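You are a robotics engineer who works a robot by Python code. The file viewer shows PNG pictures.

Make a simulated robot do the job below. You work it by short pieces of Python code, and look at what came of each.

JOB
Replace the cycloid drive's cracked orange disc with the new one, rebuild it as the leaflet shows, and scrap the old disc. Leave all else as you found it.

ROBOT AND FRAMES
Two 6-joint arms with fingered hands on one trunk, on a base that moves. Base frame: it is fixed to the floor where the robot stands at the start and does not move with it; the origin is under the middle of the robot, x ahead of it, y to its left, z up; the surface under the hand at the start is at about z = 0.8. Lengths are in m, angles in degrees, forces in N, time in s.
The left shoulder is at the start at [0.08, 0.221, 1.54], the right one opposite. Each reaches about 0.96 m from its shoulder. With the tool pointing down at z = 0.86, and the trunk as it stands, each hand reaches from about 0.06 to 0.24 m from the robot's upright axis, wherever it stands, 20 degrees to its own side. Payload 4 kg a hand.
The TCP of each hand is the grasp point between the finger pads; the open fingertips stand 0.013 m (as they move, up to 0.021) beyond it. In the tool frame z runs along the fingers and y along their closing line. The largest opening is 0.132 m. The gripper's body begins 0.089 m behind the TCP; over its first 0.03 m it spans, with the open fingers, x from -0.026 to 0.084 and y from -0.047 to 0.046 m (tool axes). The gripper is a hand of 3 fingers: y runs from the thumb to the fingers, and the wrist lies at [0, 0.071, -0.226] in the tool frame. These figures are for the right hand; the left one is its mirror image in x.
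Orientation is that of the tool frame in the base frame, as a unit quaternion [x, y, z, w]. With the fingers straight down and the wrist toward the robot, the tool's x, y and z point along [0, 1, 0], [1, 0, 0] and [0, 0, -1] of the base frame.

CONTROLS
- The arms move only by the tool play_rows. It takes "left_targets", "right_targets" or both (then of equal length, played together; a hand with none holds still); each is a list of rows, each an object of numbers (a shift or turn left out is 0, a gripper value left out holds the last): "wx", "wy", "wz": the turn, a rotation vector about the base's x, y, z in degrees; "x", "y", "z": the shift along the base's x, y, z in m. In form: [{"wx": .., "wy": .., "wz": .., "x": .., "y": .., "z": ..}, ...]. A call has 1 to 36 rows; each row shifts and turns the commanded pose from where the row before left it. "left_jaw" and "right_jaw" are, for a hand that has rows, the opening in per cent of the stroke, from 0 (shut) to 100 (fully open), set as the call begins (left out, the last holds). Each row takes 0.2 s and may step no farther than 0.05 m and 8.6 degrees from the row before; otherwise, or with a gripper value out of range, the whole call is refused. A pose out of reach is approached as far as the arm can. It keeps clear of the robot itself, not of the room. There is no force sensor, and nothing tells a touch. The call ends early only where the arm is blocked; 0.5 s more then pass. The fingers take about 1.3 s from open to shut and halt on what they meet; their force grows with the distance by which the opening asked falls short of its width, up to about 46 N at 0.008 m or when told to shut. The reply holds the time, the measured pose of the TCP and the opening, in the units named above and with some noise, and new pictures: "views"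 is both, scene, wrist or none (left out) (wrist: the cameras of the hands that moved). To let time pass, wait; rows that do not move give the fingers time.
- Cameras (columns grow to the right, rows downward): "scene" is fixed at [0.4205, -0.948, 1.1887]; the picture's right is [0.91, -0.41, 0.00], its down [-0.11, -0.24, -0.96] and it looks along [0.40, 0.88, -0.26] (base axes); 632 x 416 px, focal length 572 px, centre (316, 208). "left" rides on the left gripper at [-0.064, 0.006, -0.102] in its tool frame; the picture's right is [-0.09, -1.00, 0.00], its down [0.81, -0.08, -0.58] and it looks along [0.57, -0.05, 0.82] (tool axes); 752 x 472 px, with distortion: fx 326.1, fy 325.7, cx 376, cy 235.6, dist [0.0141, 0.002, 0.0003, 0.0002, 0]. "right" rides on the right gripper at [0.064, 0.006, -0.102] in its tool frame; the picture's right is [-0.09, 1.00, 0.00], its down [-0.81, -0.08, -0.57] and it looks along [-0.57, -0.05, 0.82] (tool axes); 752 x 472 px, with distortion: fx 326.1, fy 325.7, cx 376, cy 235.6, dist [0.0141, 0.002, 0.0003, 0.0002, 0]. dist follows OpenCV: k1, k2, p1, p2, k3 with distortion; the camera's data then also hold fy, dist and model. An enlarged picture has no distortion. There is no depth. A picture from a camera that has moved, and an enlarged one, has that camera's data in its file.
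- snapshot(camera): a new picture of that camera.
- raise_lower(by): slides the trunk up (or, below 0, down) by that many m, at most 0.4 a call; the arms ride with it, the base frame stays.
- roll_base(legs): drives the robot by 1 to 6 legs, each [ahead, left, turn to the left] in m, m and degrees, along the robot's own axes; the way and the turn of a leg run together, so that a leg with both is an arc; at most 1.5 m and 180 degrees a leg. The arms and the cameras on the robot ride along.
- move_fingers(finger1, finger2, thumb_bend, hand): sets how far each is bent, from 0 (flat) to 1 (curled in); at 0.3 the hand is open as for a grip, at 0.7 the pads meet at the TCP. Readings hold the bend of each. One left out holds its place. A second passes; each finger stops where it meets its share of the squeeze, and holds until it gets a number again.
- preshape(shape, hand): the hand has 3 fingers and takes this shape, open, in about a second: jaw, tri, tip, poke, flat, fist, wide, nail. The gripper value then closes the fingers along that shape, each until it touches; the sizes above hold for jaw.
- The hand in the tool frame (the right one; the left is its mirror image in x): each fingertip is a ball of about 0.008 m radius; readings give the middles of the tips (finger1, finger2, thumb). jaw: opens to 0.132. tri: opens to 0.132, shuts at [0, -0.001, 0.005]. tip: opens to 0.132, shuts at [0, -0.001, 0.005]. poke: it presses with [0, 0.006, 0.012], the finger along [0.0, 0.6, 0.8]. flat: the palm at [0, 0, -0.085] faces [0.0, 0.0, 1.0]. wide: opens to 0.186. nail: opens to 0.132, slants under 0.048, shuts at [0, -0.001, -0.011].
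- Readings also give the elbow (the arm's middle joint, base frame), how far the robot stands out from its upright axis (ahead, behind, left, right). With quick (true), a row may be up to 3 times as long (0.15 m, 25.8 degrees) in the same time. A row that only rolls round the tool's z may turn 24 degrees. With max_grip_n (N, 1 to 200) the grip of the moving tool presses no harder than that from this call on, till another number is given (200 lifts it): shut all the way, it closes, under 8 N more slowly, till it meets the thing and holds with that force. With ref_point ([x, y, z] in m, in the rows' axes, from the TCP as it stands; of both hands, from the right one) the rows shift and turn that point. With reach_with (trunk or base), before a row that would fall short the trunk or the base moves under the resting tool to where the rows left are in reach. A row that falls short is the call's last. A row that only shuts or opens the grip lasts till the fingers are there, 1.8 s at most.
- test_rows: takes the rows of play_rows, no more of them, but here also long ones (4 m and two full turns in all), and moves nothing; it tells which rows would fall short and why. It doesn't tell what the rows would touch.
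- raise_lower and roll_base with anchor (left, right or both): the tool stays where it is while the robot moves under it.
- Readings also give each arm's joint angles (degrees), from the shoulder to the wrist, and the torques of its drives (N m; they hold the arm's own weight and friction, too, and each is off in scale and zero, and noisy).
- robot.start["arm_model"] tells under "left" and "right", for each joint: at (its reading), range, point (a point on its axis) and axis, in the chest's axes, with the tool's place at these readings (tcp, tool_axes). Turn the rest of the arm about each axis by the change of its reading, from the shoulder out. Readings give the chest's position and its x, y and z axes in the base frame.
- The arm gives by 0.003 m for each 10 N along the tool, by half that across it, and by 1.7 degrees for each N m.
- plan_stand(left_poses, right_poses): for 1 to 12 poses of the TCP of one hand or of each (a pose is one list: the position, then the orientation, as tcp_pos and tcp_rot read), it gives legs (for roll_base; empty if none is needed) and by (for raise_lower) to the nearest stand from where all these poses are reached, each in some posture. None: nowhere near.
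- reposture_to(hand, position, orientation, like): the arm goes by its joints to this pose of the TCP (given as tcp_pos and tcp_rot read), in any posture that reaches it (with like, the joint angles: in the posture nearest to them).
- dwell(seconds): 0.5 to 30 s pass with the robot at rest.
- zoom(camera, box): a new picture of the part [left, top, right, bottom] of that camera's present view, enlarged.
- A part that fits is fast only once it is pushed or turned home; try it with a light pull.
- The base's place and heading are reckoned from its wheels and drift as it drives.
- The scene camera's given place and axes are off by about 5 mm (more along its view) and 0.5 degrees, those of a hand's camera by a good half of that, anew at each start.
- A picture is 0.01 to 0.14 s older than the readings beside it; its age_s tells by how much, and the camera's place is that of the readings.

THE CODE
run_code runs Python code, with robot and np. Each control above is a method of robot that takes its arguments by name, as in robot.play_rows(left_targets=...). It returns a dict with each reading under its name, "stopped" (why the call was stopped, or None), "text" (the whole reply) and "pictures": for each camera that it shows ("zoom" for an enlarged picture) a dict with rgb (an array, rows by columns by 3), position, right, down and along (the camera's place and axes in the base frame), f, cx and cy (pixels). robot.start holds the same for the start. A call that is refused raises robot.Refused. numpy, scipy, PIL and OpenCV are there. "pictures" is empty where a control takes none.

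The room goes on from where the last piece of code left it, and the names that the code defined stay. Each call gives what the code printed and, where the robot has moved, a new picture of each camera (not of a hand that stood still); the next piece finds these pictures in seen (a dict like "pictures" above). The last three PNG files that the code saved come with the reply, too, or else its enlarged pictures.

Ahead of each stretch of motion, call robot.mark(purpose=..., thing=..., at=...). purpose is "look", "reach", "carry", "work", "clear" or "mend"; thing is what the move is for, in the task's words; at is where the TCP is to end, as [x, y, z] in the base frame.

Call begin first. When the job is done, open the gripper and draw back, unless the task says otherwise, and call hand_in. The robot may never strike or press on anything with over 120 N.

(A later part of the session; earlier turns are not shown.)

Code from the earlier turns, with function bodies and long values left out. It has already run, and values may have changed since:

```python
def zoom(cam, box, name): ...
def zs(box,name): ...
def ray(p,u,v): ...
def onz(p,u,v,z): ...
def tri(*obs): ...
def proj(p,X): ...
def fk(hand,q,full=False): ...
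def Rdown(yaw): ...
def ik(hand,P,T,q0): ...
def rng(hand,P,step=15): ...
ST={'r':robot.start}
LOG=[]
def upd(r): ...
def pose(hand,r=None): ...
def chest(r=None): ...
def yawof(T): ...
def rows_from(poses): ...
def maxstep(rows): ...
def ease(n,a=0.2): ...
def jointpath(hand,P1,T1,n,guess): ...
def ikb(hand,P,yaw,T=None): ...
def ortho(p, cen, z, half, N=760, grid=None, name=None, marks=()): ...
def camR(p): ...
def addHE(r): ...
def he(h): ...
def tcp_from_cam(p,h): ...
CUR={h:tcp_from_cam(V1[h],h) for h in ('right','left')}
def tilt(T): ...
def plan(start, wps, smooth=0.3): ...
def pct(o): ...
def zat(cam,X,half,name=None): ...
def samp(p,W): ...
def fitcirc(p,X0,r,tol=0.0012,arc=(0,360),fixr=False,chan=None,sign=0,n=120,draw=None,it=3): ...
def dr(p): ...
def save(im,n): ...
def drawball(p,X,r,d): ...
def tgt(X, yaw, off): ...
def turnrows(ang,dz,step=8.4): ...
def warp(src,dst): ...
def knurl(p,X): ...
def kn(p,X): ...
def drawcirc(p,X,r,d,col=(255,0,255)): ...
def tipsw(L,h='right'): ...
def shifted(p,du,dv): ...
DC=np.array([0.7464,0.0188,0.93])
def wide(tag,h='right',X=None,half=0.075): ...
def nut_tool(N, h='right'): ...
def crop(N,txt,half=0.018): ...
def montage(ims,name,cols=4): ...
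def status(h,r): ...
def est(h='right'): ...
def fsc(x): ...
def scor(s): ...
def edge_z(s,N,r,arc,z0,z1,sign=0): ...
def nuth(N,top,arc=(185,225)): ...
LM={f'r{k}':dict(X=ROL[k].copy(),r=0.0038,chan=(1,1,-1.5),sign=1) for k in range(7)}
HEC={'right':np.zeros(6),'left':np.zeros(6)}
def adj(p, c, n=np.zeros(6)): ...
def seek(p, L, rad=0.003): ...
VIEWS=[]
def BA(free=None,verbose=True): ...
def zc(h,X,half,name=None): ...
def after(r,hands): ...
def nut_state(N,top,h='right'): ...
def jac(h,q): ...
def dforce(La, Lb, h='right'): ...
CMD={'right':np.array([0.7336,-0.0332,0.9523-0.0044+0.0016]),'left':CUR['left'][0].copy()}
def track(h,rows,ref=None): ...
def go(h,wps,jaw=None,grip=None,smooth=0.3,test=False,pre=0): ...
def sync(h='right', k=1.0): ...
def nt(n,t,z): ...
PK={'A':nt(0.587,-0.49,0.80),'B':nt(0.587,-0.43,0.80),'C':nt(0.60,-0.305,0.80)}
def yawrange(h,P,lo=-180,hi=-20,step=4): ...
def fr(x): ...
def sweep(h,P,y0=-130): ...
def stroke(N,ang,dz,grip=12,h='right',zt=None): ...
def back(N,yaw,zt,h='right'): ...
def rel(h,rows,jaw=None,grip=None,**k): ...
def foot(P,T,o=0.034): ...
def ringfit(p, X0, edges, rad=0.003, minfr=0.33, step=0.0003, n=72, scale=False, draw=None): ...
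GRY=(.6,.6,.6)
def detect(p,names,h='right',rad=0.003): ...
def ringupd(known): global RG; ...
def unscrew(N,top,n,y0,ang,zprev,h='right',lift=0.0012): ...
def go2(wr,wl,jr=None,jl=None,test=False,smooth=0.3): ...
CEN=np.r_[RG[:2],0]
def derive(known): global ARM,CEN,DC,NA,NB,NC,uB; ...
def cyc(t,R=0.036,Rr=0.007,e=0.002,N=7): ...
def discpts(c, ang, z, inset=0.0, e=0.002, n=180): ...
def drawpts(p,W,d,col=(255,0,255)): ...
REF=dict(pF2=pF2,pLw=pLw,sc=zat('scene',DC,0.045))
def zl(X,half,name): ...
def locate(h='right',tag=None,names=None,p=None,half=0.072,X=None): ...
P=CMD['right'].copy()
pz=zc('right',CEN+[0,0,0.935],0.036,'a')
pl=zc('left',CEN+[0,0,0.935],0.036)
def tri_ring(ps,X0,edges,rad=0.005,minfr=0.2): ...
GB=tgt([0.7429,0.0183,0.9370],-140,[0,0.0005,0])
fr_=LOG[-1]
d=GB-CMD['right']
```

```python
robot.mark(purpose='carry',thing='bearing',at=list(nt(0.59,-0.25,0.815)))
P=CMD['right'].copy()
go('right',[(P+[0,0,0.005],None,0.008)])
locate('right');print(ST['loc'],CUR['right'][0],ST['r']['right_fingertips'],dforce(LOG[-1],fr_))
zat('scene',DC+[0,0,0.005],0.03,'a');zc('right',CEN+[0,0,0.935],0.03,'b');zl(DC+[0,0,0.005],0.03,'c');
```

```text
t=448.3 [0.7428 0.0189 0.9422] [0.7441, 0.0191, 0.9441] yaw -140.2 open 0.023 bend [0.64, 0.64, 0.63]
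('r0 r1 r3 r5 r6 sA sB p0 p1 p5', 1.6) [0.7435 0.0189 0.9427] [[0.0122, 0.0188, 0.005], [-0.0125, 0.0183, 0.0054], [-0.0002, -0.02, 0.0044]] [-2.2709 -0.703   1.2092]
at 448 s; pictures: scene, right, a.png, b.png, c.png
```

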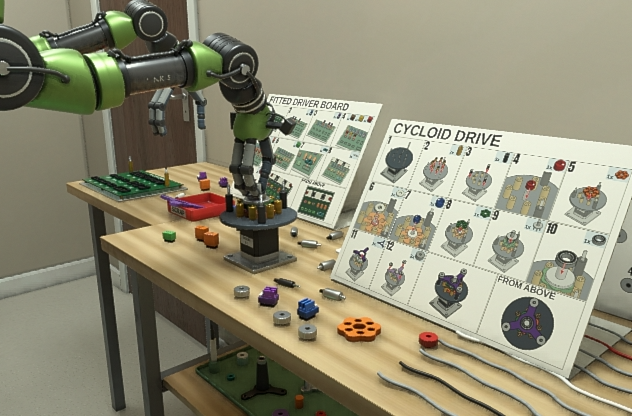

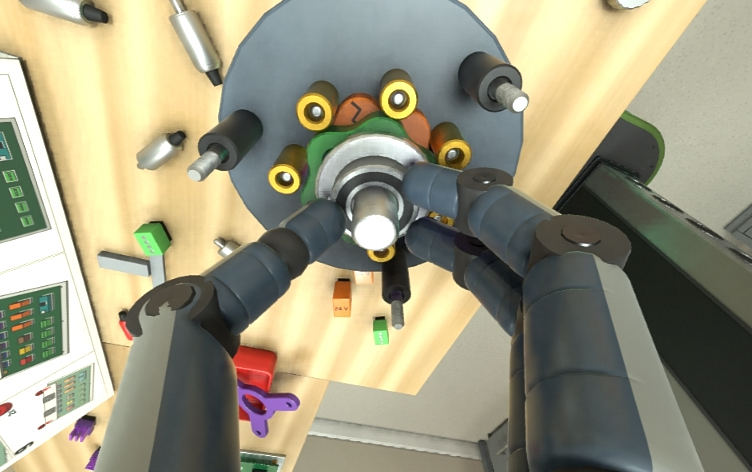

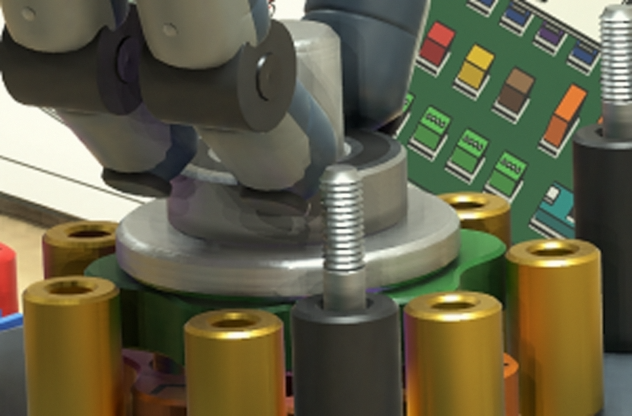

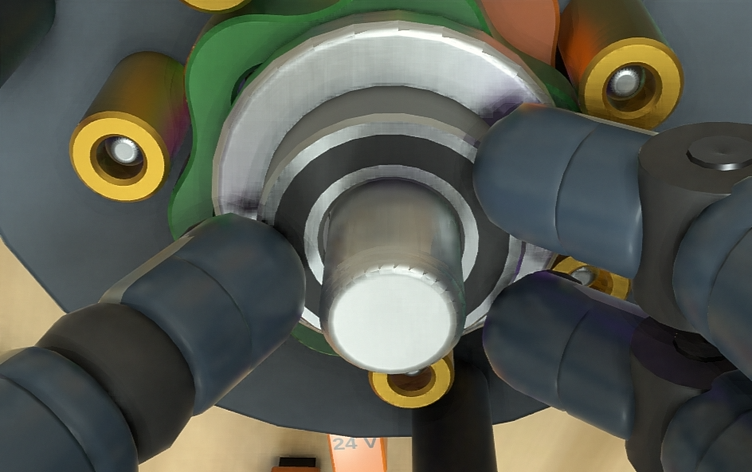

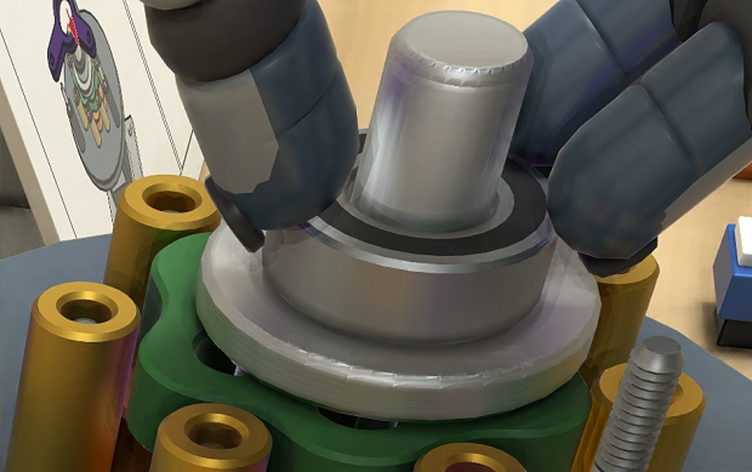

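```python
robot.mark(purpose='mend',thing='bearing (grip slipped, change to the nail pinch)',at=[0.7433,0.0186,0.968])
sync('right',0.5)
go('right',[([0.7433,0.0186,0.968],-146,0.05)],jaw=0.04)
after(robot.preshape(shape='nail',hand='right'),['right']);print(ST['r']['right_fingertips'])
rel('right',[{}],jaw=0.044);print(ST['r']['right_fingertips'])
locate('right');print(ST['loc'],CUR['right'][0]);sync('right',0.8)
P,T=CUR['right'];tp=P+np.array(ST['r']['right_fingertips'])@T.T
locate('left',half=0.05);pl=zc('left',P-[0,0,0.005],0.035);d2=dr(pl)
for t in tp: drawball(pl,t,0.008,d2)
save(np.ascontiguousarray(np.rot90(d2,2)),'a');zat('scene',P-[0,0,0.005],0.035,'b');
```

```text
t=449.9 [0.7446 0.018  0.968 ] [0.7447, 0.0172, 0.9696] yaw -146.0 open 0.0414 bend [0.58, 0.58, 0.57]
  t=450.8 [0.7444 0.018  0.968 ] [0.7446, 0.0172, 0.9696] yaw -146.0 open 0.1299 bend [0.31, 0.31, 0.31]
[[0.0116, 0.0712, 0.0065], [-0.0123, 0.0732, 0.0057], [-0.0004, -0.0742, 0.004]]
  t=453.1 [0.7444 0.018  0.968 ] [0.7446, 0.0172, 0.9696] yaw -146.0 open 0.0438 bend [0.6, 0.6, 0.48]
[[0.012, 0.029, -0.0097], [-0.012, 0.0295, -0.0113], [0.0007, -0.0309, -0.0113]]
('r0 r1 r2 r3 r4 r5 r6 sA sB p0 p1 p4 p5', 1.4) [0.744  0.0174 0.9687]
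at 453 s; pictures: scene, right, a.png, b.png
```

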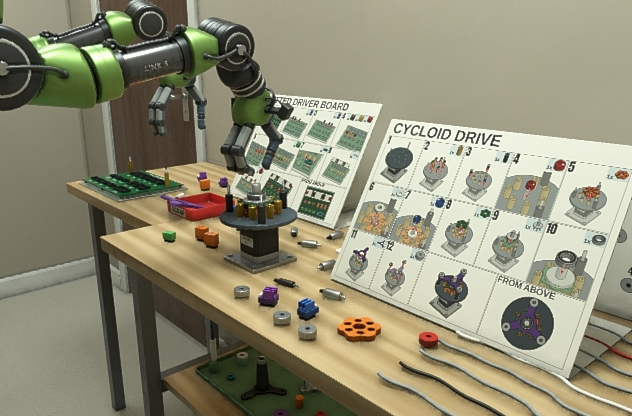

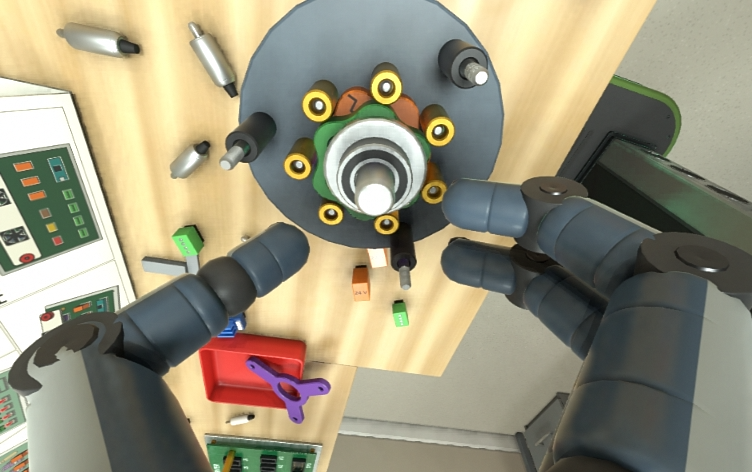

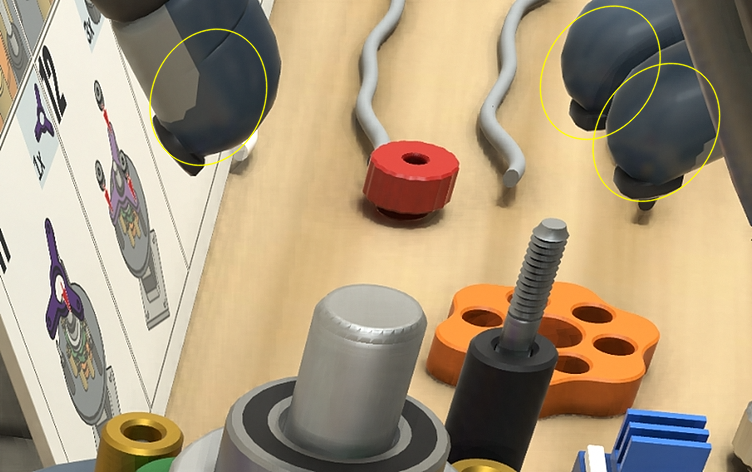

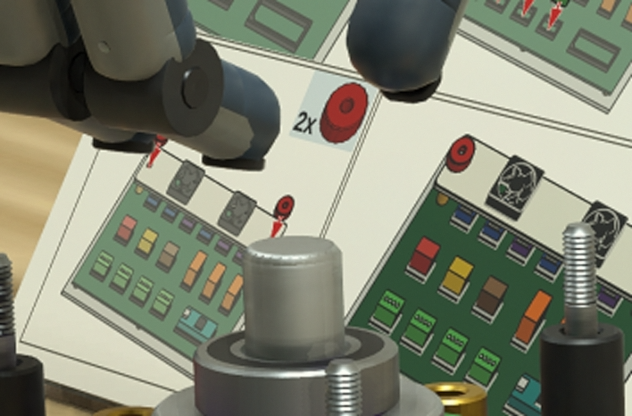

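```python
pz=zc('right',CEN+[0,0,0.935],0.036);pl=zc('left',CEN+[0,0,0.935],0.036)
BX=tri_ring((pz,pl),[0.742,0.018,0.935],LM['brg']['edges'])[0];print(BX)
GB=tgt([BX[0],BX[1],0.9222],-138,[0,0.0006,0])
robot.mark(purpose='reach',thing='bearing',at=list(GB))
go('right',[(GB+[0,0,0.012],-138,0.05),(GB,-138,0.015)],jaw=0.04)
locate('right');print(ST['loc'],CUR['right'][0],GB,ST['r']['right_fingertips']);sync('right',0.8);fr_=LOG[-1]
zat('scene',DC+[0,0,0.005],0.03,'a');zc('right',CEN+[0,0,0.935],0.03,'b');zl(DC+[0,0,0.005],0.03,'c');
```

```text
(array([0.7436, 0.0184, 0.935 ]), 1.0, np.float64(0.6736111111111112))
    (array([0.7433, 0.0191, 0.935 ]), 1.0, np.float64(0.6319444444444444))
[0.7435 0.0185 0.9347]
  t=455.3 [0.7436 0.02   0.9212] [0.7442, 0.0189, 0.9224] yaw -138.0 open 0.0402 bend [0.62, 0.62, 0.48]
('r0 r1 r2 r6 sA sB p0 p6', 2.1) [0.7435 0.0194 0.9213] [0.7439 0.0189 0.9222] [[0.0117, 0.0278, -0.0108], [-0.0121, 0.0277, -0.011], [-0.0002, -0.0287, -0.0116]]
at 455 s; pictures: scene, right, a.png, b.png, c.png
```

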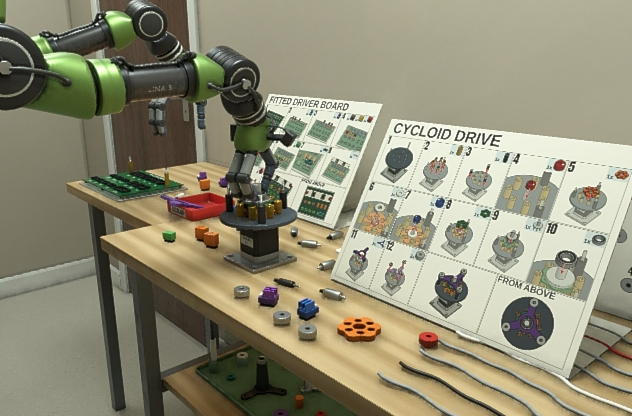

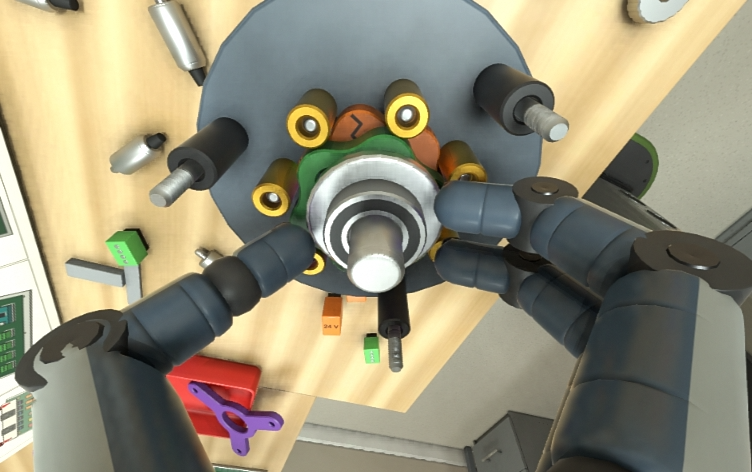

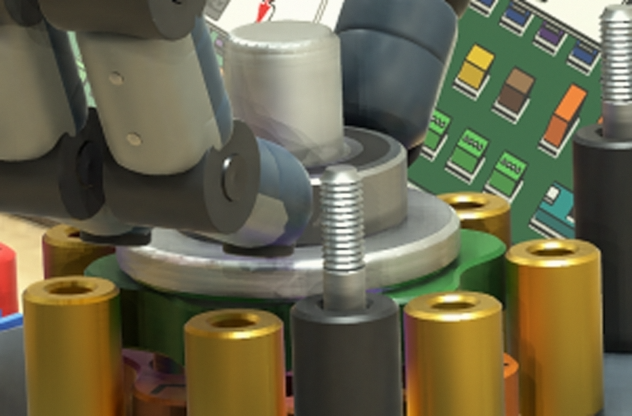

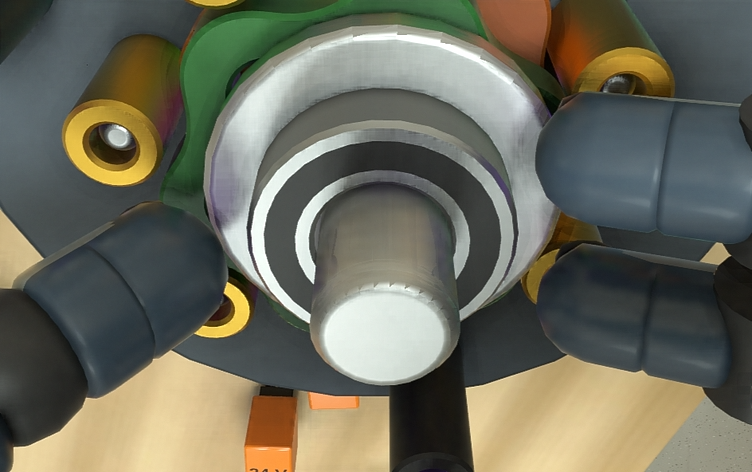

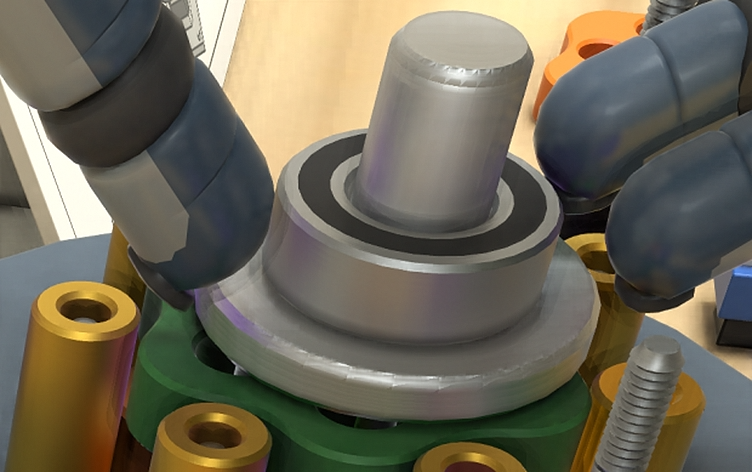

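```python
rel('right',[dict(z=0.0003),{},{},{}],jaw=0.022,grip=7)
locate('right');print(ST['loc'],CUR['right'][0],ST['r']['right_fingertips'],dforce(LOG[-1],fr_))
zl(DC+[0,0,0.005],0.03,'a')
robot.mark(purpose='carry',thing='bearing',at=list(nt(0.59,-0.25,0.80)))
P=CMD['right'].copy()
go('right',[(P+[0,0,0.005],None,0.008)])
locate('right');print(ST['loc'],CUR['right'][0],ST['r']['right_fingertips'],dforce(LOG[-1],fr_))
zat('scene',DC+[0,0,0.005],0.03,'b');zl(DC+[0,0,0.005],0.03,'c');
```

```text
t=457.0 [0.7433 0.0196 0.9222] [0.7453, 0.0197, 0.9232] yaw -138.1 open 0.0248 bend [0.68, 0.69, 0.48]
('r0 r1 r5 r6 sA p0 p5', 1.5) [0.7438 0.0196 0.9229] [[0.0122, 0.0202, -0.0107], [-0.0118, 0.0195, -0.0121], [-0.0013, -0.0195, -0.0125]] [-2.1342 -2.4916 -0.9217]
  t=458.5 [0.7444 0.0191 0.926 ] [0.7433, 0.0184, 0.927] yaw -138.1 open 0.0239 bend [0.69, 0.69, 0.48]
('r0 r1 r5 r6 sA sB p0 p1 p5', 1.6) [0.7438 0.0198 0.9266] [[0.0122, 0.0202, -0.0107], [-0.012, 0.0189, -0.0113], [0.0001, -0.0197, -0.0125]] [-1.5181 -0.1789  0.8684]
at 459 s; pictures: scene, right, a.png, b.png, c.png
```

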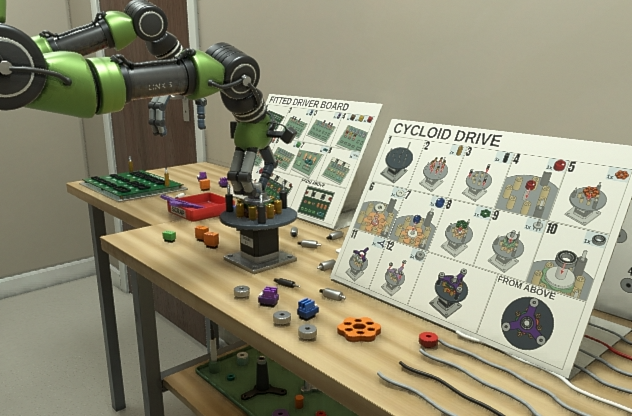

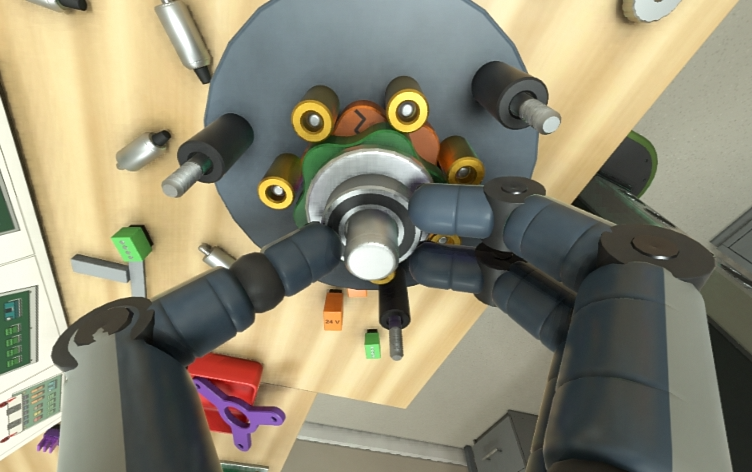

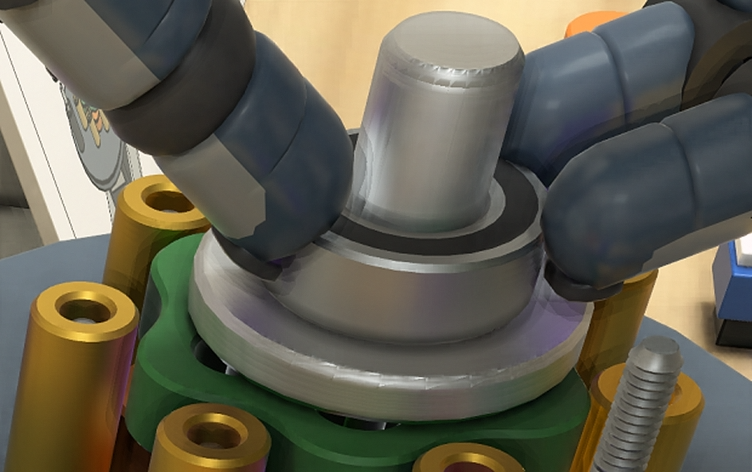

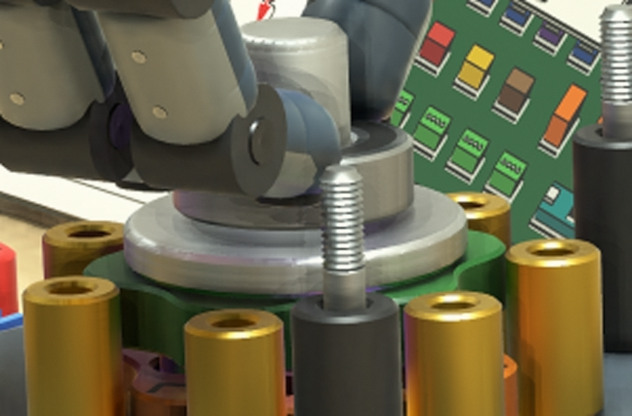

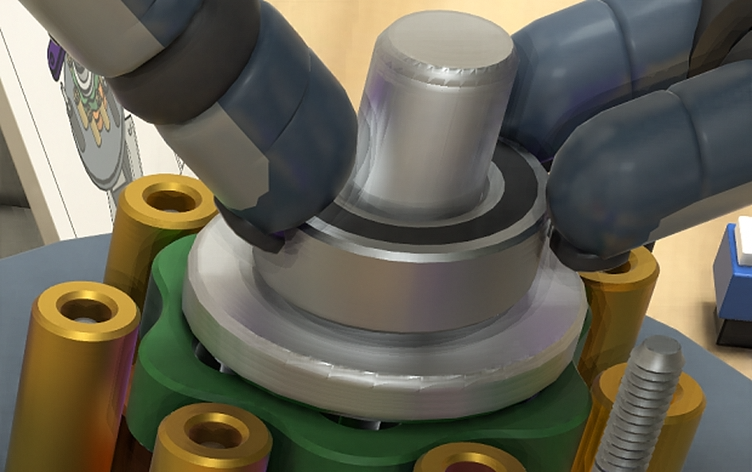

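```python
def brg_in_hand(z):
    P,T=CUR['right'];pz=zc('right',[P[0],P[1],z],0.03);pl=zc('left',[P[0],P[1],z],0.03)
    r_=tri_ring((pz,pl),[P[0],P[1],z],LM['brg']['edges'],minfr=0.12)
    if r_: print('bearing',r_,'in tool',T.T@(r_[0]-P))
    return r_
locate('left',half=0.05);brg_in_hand(0.9375)
P=CMD['right'].copy()
go('right',[(P+[0,0,0.010],None,0.015)])
locate('right');print(ST['loc'],CUR['right'][0],ST['r']['right_fingertips'],dforce(LOG[-1],fr_));brg_in_hand(0.947)
zat('scene',DC+[0,0,0.012],0.03,'b');zl(DC+[0,0,0.012],0.03,'c');
```

```text
(array([0.7454, 0.0192, 0.9375]), 1.0, np.float64(0.5208333333333334))
    (array([0.7447, 0.0226, 0.9375]), 1.0, np.float64(0.2986111111111111))
bearing (array([0.7452, 0.02  , 0.9363]), [0.0002, 0.0002]) in tool [ 0.0008 -0.0011 -0.0097]
  t=460.0 [0.7437 0.0198 0.936 ] [0.7432, 0.0196, 0.9373] yaw -138.0 open 0.0217 bend [0.7, 0.69, 0.48]
('r0 r1 r3 r5 r6 sA sB p0 p1', 2.3) [0.7433 0.0202 0.9367] [[0.0125, 0.0181, -0.0115], [-0.012, 0.0189, -0.0113], [-0.0003, -0.0198, -0.012]] [-0.8348  0.0808  0.824 ]
    (array([0.7448, 0.0189, 0.947 ]), 1.0, np.float64(0.2847222222222222))
    (array([0.7422, 0.0243, 0.947 ]), 1.0, np.float64(0.1597222222222222))
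bearing (array([0.7437, 0.02  , 0.9449]), [0.0003, 0.0003]) in tool [ 0.0004 -0.0001 -0.0082]
at 460 s; pictures: scene, right, b.png, c.png
```

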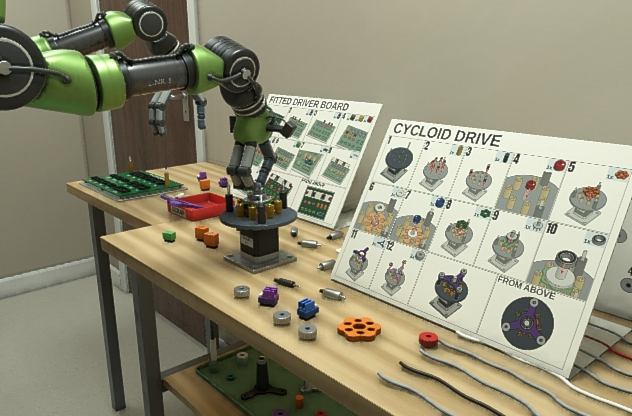

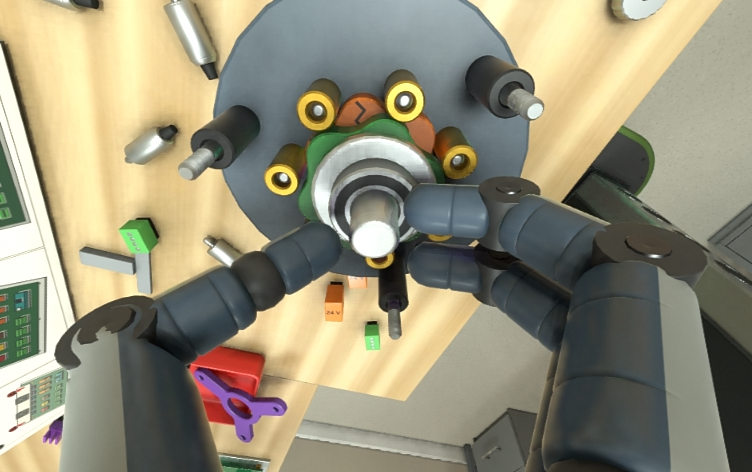

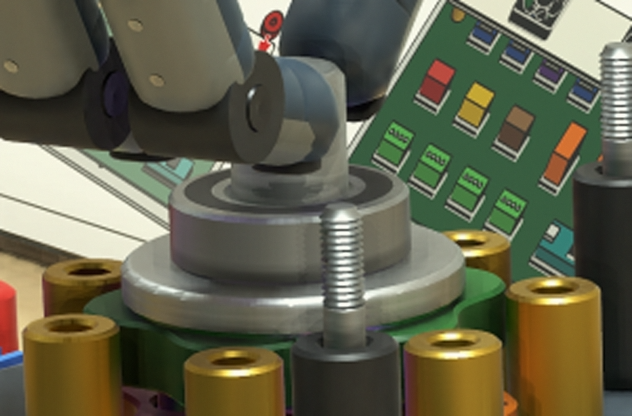

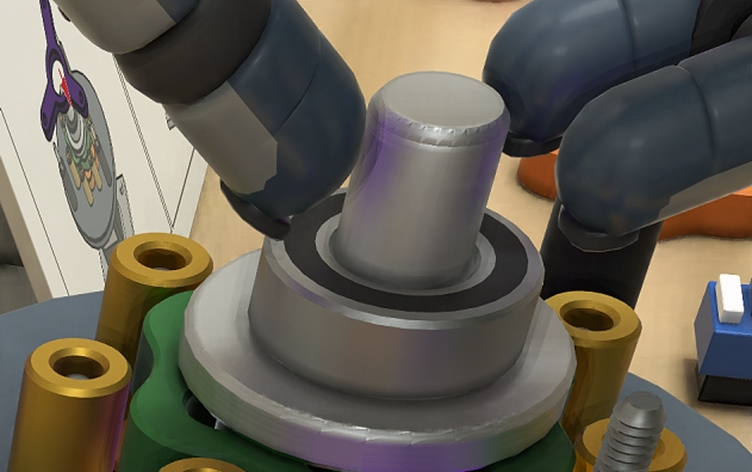

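```python
sync('right',0.8)
pz=zc('right',CEN+[0,0,0.935],0.036);pl=zc('left',CEN+[0,0,0.935],0.036)
BX=tri_ring((pz,pl),[0.744,0.019,0.935],LM['brg']['edges'])[0];print(BX)
GB=tgt([BX[0],BX[1],0.9222],-138,[0,0.0,0])
robot.mark(purpose='mend',thing='bearing (grip anew)',at=list(GB))
go('right',[(GB+[0,0,0.006],-138,0.03),(GB,-138,0.015)],jaw=0.036,pre=1)
locate('right');print(ST['loc'],CUR['right'][0],GB,ST['r']['right_fingertips']);sync('right',0.8);fr_=LOG[-1]
d=GB-CMD['right']
rel('right',[dict(x=d[0],y=d[1],z=d[2]-0.0003),{},{},{}],jaw=0.012,grip=7)
locate('right');print(ST['loc'],CUR['right'][0],ST['r']['right_fingertips'],dforce(LOG[-1],fr_))
zl(DC+[0,0,0.005],0.03,'a')
robot.mark(purpose='carry',thing='bearing',at=list(nt(0.59,-0.25,0.80)))
P=CMD['right'].copy()
go('right',[(P+[0,0,0.007],None,0.015)])
locate('right');print(ST['loc'],CUR['right'][0],ST['r']['right_fingertips'],dforce(LOG[-1],fr_));brg_in_hand(0.941)
zat('scene',DC+[0,0,0.005],0.03,'b');zl(DC+[0,0,0.005],0.03,'c');
```

```text
(array([0.744 , 0.0183, 0.935 ]), 1.0, np.float64(0.5625))
    (array([0.7438, 0.0188, 0.935 ]), 1.0, np.float64(0.5555555555555556))
[0.7439 0.0184 0.9348]
  t=462.0 [0.7443 0.0179 0.9223] [0.7445, 0.0179, 0.9236] yaw -138.0 open 0.036 bend [0.63, 0.64, 0.48]
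('r0 r1 r6 sA p0 p6', 1.1) [0.744  0.0176 0.9235] [0.7439 0.0184 0.9222] [[0.0124, 0.0254, -0.0108], [-0.0121, 0.0263, -0.0106], [-0.0006, -0.0269, -0.012]]
  t=463.1 [0.7434 0.0185 0.924 ] [0.7461, 0.0183, 0.9228] yaw -138.0 open 0.0244 bend [0.68, 0.68, 0.48]
('r0 r1 r6 sA sB p0 p5 p6', 1.1) [0.744  0.019  0.9229] [[0.0117, 0.0208, -0.0111], [-0.0125, 0.0195, -0.0108], [0.0002, -0.0185, -0.0132]] [-1.4255 -0.2559 -0.0861]
  t=464.3 [0.7442 0.0187 0.9291] [0.7452, 0.0177, 0.93] yaw -138.2 open 0.0229 bend [0.68, 0.69, 0.48]
('r0 r1 r6 sA sB p0 p1 p5 p6', 1.4) [0.7444 0.0187 0.9286] [[0.0121, 0.0195, -0.0108], [-0.0117, 0.0192, -0.0109], [0.0008, -0.0201, -0.0121]] [-0.5977  0.2248  1.8931]
    (array([0.7463, 0.0186, 0.941 ]), 1.0, np.float64(0.5625))
    (array([0.7456, 0.0232, 0.941 ]), 1.0, np.float64(0.2152777777777778))
bearing (array([0.7461, 0.0196, 0.9394]), [0.0005, 0.0005]) in tool [ 0.0005 -0.0019 -0.0108]
at 464 s; pictures: scene, right, a.png, b.png, c.png
```

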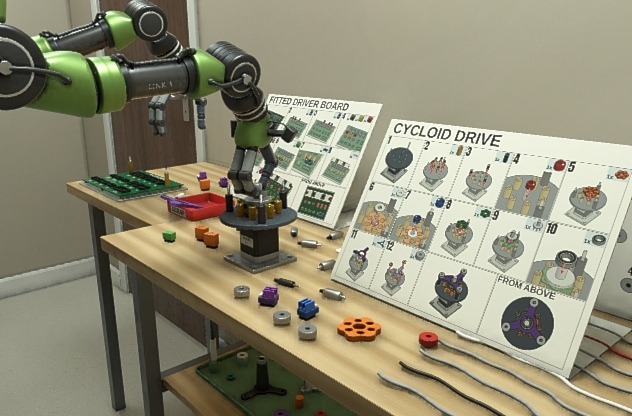

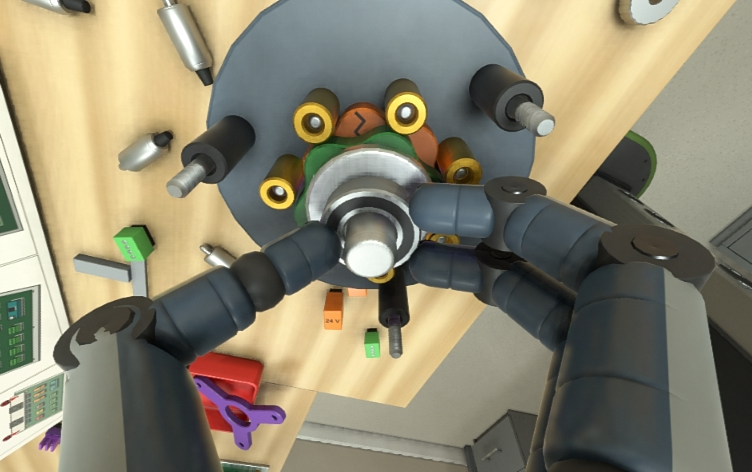

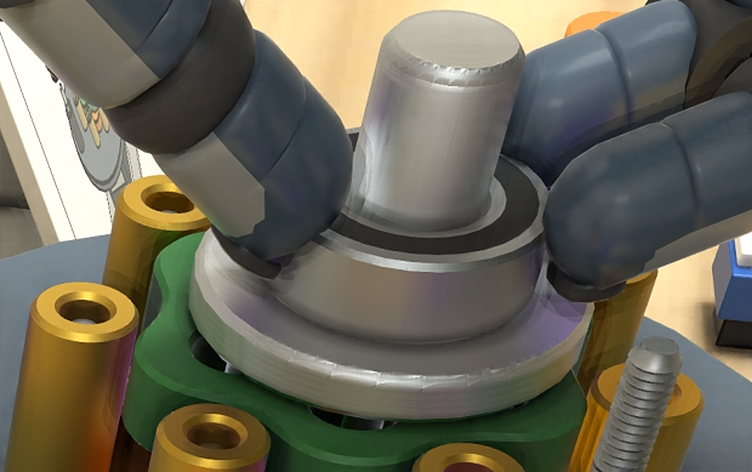

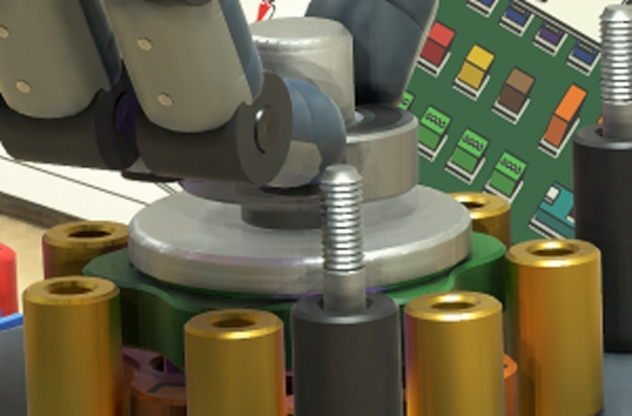

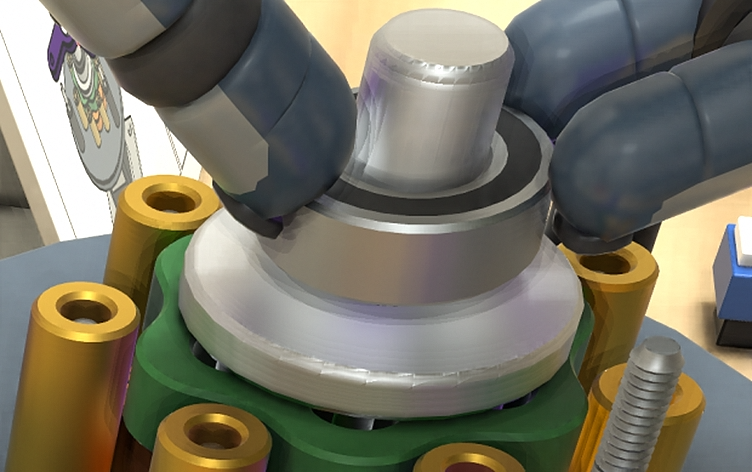

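```python
P=CMD['right'].copy()
go('right',[(P+[0,0,0.009],None,0.03)])
locate('right');print(ST['loc'],CUR['right'][0],ST['r']['right_fingertips'],dforce(LOG[-1],fr_));brg_in_hand(0.948)
zat('scene',DC+[0,0,0.015],0.03,'b');zl(DC+[0,0,0.015],0.03,'c');zc('right',CEN+[0,0,0.945],0.03,'a');
```

```text
t=465.2 [0.7432 0.0176 0.9361] [0.7428, 0.0188, 0.9378] yaw -138.0 open 0.0232 bend [0.68, 0.69, 0.48]
('r0 r1 r5 r6 sA sB p0 p1 p5 p6', 1.9) [0.7433 0.0184 0.9372] [[0.0121, 0.0195, -0.0108], [-0.0117, 0.0192, -0.0109], [0.0008, -0.0201, -0.0121]] [-3.6784  0.4968  2.9194]
    (array([0.7447, 0.019 , 0.948 ]), 1.0, np.float64(0.3958333333333333))
    (array([0.7456, 0.0197, 0.948 ]), 1.0, np.float64(0.18055555555555555))
bearing (array([0.7452, 0.0191, 0.9479]), [0.0005, 0.0005]) in tool [ 0.0007 -0.0019 -0.0107]
at 465 s; pictures: scene, right, b.png, c.png, a.png
```

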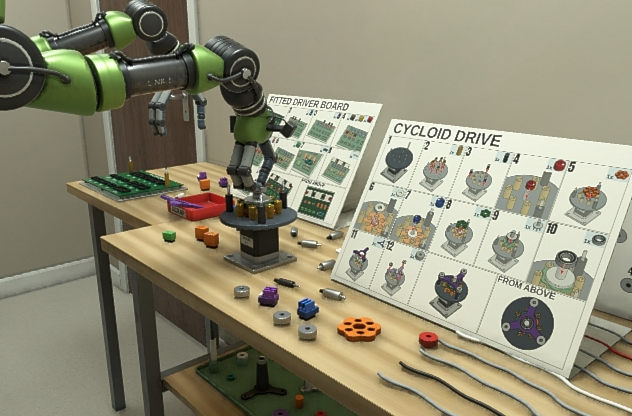

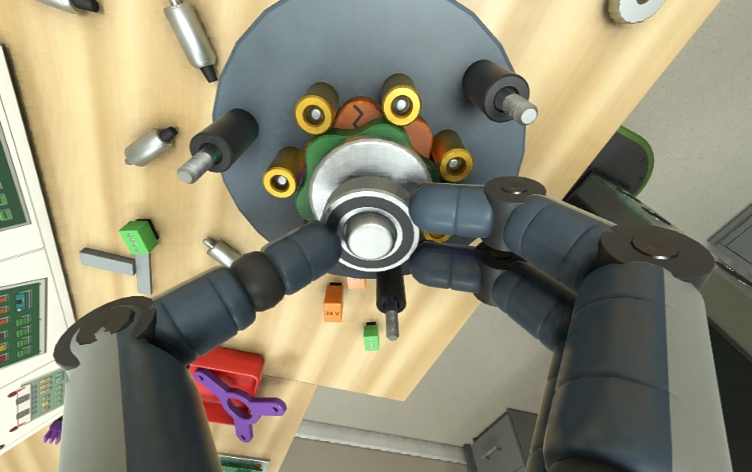

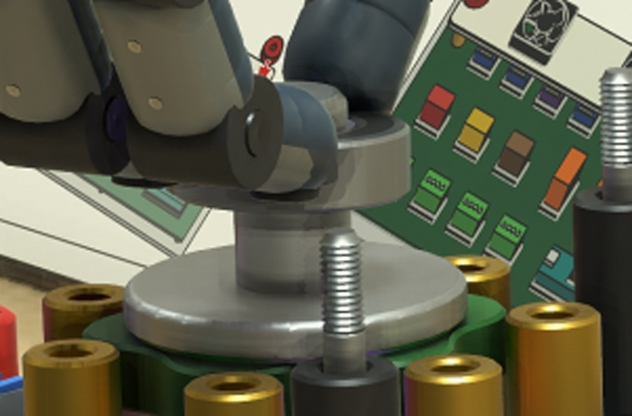

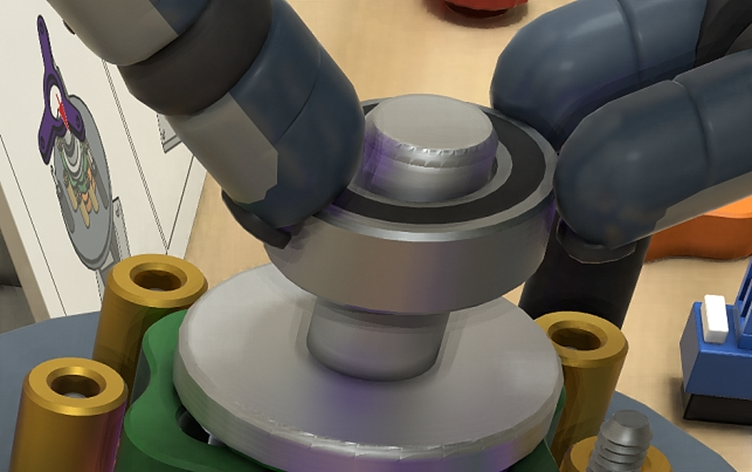

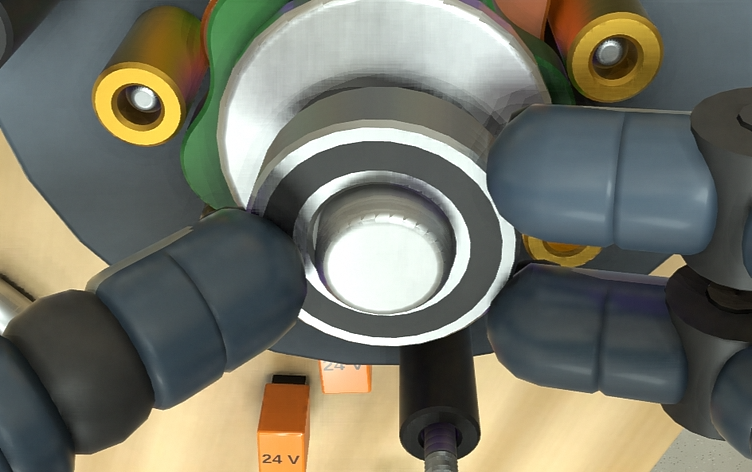

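```python
pF=adj(VIEWS[[v[0] for v in VIEWS].index('Fup')][1],HEC['right'],np.array([0.4,-0.2,-0.3,0,-0.4,0.8])*1e-3)
for z in (0.888,0.891,0.894,0.897):
    a_=fitcirc(pF,CEN+[0,0,z],0.072,tol=0.005,arc=(10,250),it=4);print(z,a_)
o=[ortho(p,CEN,0.894,0.085,N=500,marks=[(CEN[0],CEN[1],0.073)]+[(*LM[f'r{k}']['X'][:2],0.007) for k in range(7)]) for p in (pF,REF['pLw'])]
save(np.hstack(o),'a')
PK['brg']=nt(0.586,-0.165,0.801)
P=CMD['right'].copy()
w=[(P+[0,0,0.028],None,0.04),(P+[-0.03,0,0.036],None,0.1),(PK['brg']+[0,0,0.15],-135,0.15),(PK['brg']+[0,0,0.02],-135,0.12)]
go('right',w+[(PK['brg']+[0,0,-0.002],-135,0.1)],test=True)
```

```text
0.888 (array([0.7451, 0.0199, 0.888 ]), np.float64(0.0734978471485991), 0.11457591439558573, 0.7142857142857143)
0.891 (array([0.7456, 0.0192, 0.891 ]), np.float64(0.0724540859356198), 0.11231636496520508, 0.7142857142857143)
0.894 (array([0.7461, 0.0184, 0.894 ]), np.float64(0.07142079013732515), 0.1142566550696375, 0.7448979591836735)
0.897 (array([0.7466, 0.0177, 0.897 ]), np.float64(0.07038055058152243), 0.10870668544785134, 0.7653061224489796)
17 every row is in reach
at 465 s; pictures: scene, a.png
```

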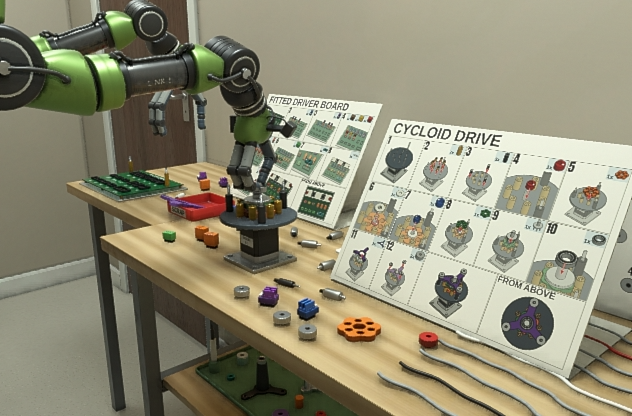

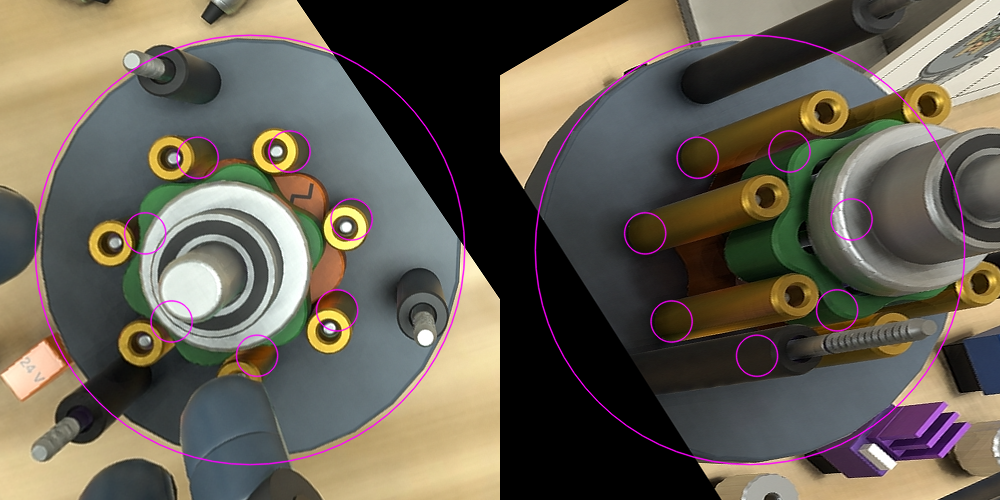

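```python
PK['brg']=nt(0.587,-0.155,0.801)
P=CMD['right'].copy()
w=[(P+[0,0,0.028],None,0.04),(P+[-0.03,0,0.036],None,0.1),(PK['brg']+[0,0,0.155],-138,0.15),(PK['brg']+[0,0,0.02],-138,0.12)]
go('right',w);sync('right',0.8);fr_=LOG[-1]
P,T=CUR['right'];pz=zc('right',P+[0,0,0.0107],0.03,'a')
s=ringfit(pz,P+[0,0,0.0107],LM['brg']['edges'],rad=0.004,scale=True,minfr=0.2);print(s,T.T@(s[0]-P) if s else None)
zat('scene',P,0.04,'b');
```

```text
t=468.8 [0.6065 0.0284 0.8214] [0.6085, 0.0286, 0.8221] yaw -138.0 open 0.0235 bend [0.68, 0.68, 0.48]
(array([0.607 , 0.0282, 0.8321]), np.float64(0.9877807967582992), np.float64(0.7361111111111112)) [ 0.0004 -0.0002 -0.0107]
at 469 s; pictures: scene, right, a.png, b.png
```

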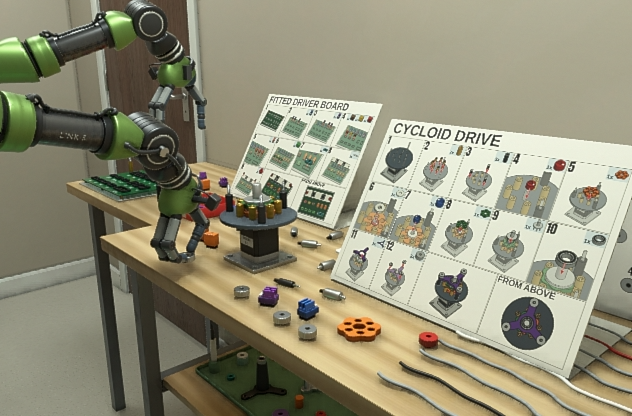

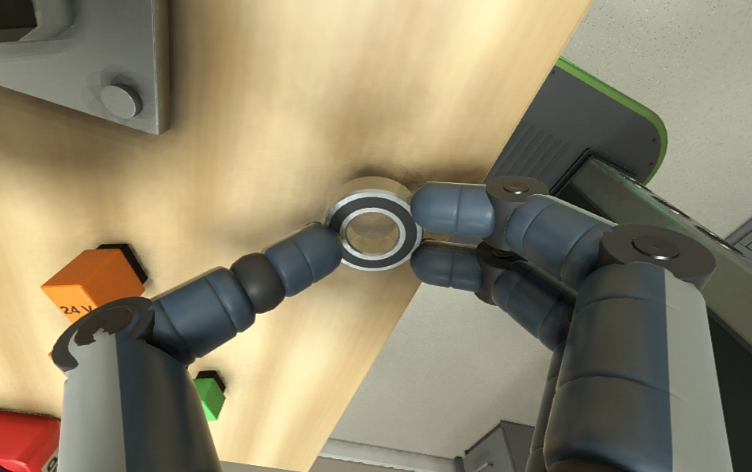

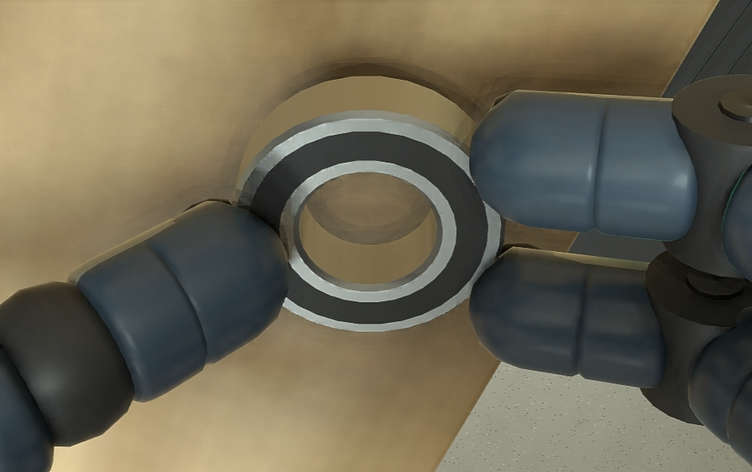

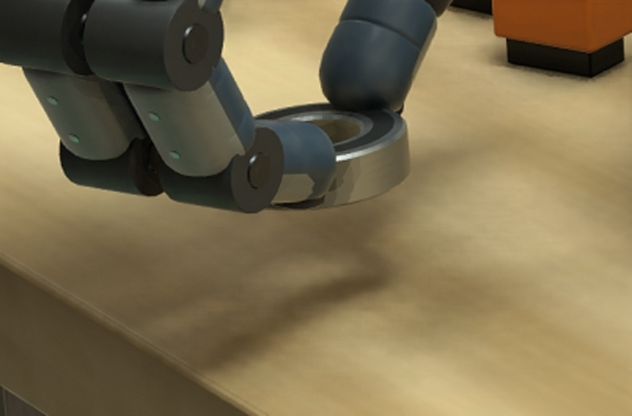

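```python
G=PK['brg'].copy();G[2]=0.7997
go('right',[(G+[0,0,0.005],-138,0.04),(G,-138,0.012)]);print(dforce(LOG[-1],fr_),ST['r']['right_fingertips'])
zat('scene',G+[0,0,0.01],0.025,'b')
robot.mark(purpose='clear',thing='bearing',at=list(G+[0,0,0.04]))
P=CMD['right'].copy()
go('right',[(P+[0,0,0.035],None,0.07)],jaw=0.036,pre=3);sync('right',0.7)
pz=zc('right',G+[0,0,0.011],0.03,'a')
s=ringfit(pz,[G[0],G[1],0.811],LM['brg']['edges'],rad=0.005,scale=True,minfr=0.2);print(s);PK['brg']=s[0]
```

```text
t=470.4 [0.608  0.0285 0.8008] [0.6066, 0.0284, 0.8006] yaw -137.9 open 0.0239 bend [0.68, 0.68, 0.48]
[-1.7815 -1.1139 -2.8037] [[0.0119, 0.0198, -0.0114], [-0.0119, 0.019, -0.0099], [0.0003, -0.0205, -0.0134]]
  t=472.9 [0.6068 0.0282 0.8338] [0.6081, 0.0275, 0.8347] yaw -138.0 open 0.0354 bend [0.63, 0.63, 0.48]
(array([0.607 , 0.0289, 0.811 ]), np.float64(1.0012486811208383), np.float64(1.0))
at 473 s; pictures: scene, right, b.png, a.png
```

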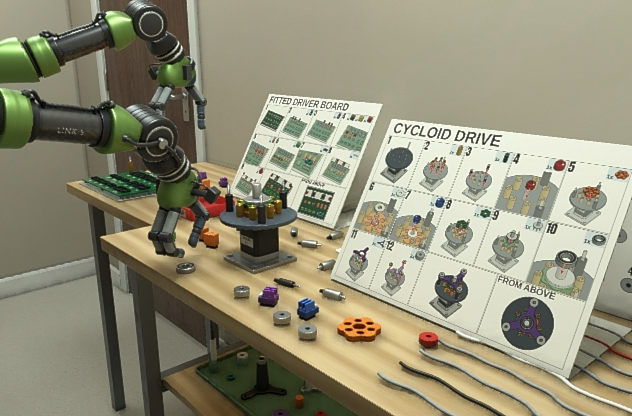

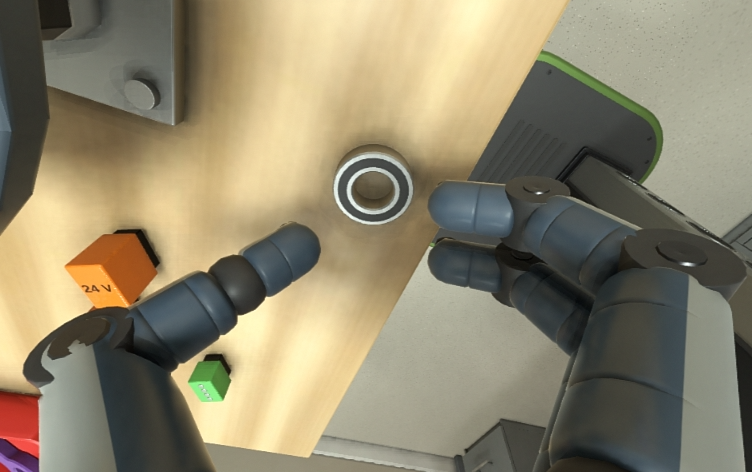

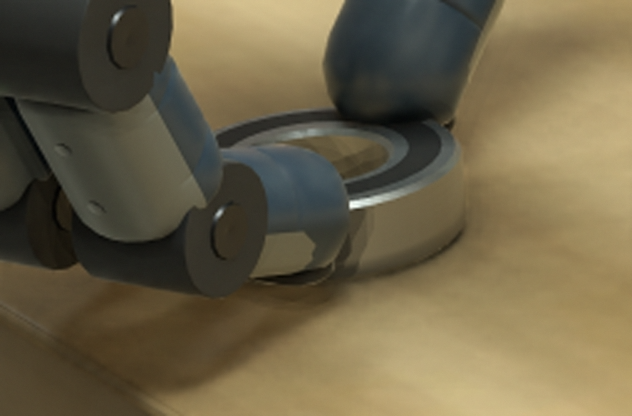

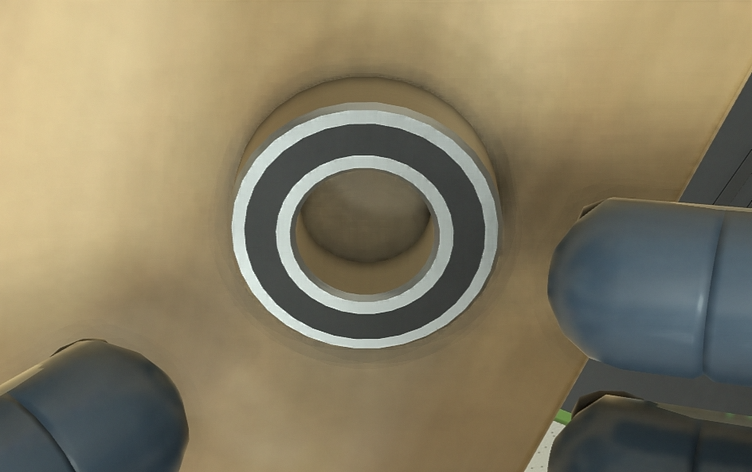

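```python
GF=tgt([0.7452,0.0190,0.9388],-138,[0,0.002,0])
robot.mark(purpose='reach',thing='output flange',at=list(GF))
P=CMD['right'].copy()
go('right',[(P+[0,0,0.125],None,0.18),(GF+[-0.05,0,0.042],-138,0.15),(GF+[0,0,0.04],-138,0.12)])
after(robot.preshape(shape='jaw',hand='right'),['right'])
pF=locate('right',tag='Fbare');print(ST['loc'],CUR['right'][0]);sync('right')
pz=zc('right',CEN+[0,0,0.93],0.04,'a');pl=zc('left',CEN+[0,0,0.93],0.036)
FT_=tri_ring((pz,pl),[0.745,0.019,0.952],[(0.0074,0,GRY)]);print('top',FT_)
for p in (pz,pl): print(fitcirc(p,[FT_[0][0],FT_[0][1],0.9247],0.0235,tol=0.0012))
save(np.ascontiguousarray(np.rot90(pl['rgb'],2)),'b')
```

```text
t=475.6 [0.746 0.02  0.977] [0.7461, 0.0208, 0.9787] yaw -137.9 open 0.0354 bend [0.63, 0.63, 0.48]
  t=476.5 [0.7462 0.0201 0.9771] [0.7463, 0.0209, 0.9789] yaw -138.0 open 0.1313 bend [0.3, 0.3, 0.3]
('r0 r1 r2 r3 r4 r5 r6 sA sB p1 p2 p3 p4 p5', 1.4) [0.7469 0.0211 0.9779]
    (array([0.7442, 0.0187, 0.952 ]), 1.0, np.float64(0.5416666666666666))
    (array([0.7441, 0.0179, 0.952 ]), 1.0, np.float64(0.3611111111111111))
top (array([0.7441, 0.0186, 0.9522]), [0.0002, 0.0002])
(array([0.7446, 0.0182, 0.9247]), np.float64(0.02369596973805578), 0.15389024867194617, 0.5583333333333333)
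(array([0.7441, 0.0192, 0.9247]), np.float64(0.023822280971689938), 0.11332065480607403, 0.6761904761904762)
at 476 s; pictures: scene, right, a.png, b.png
```

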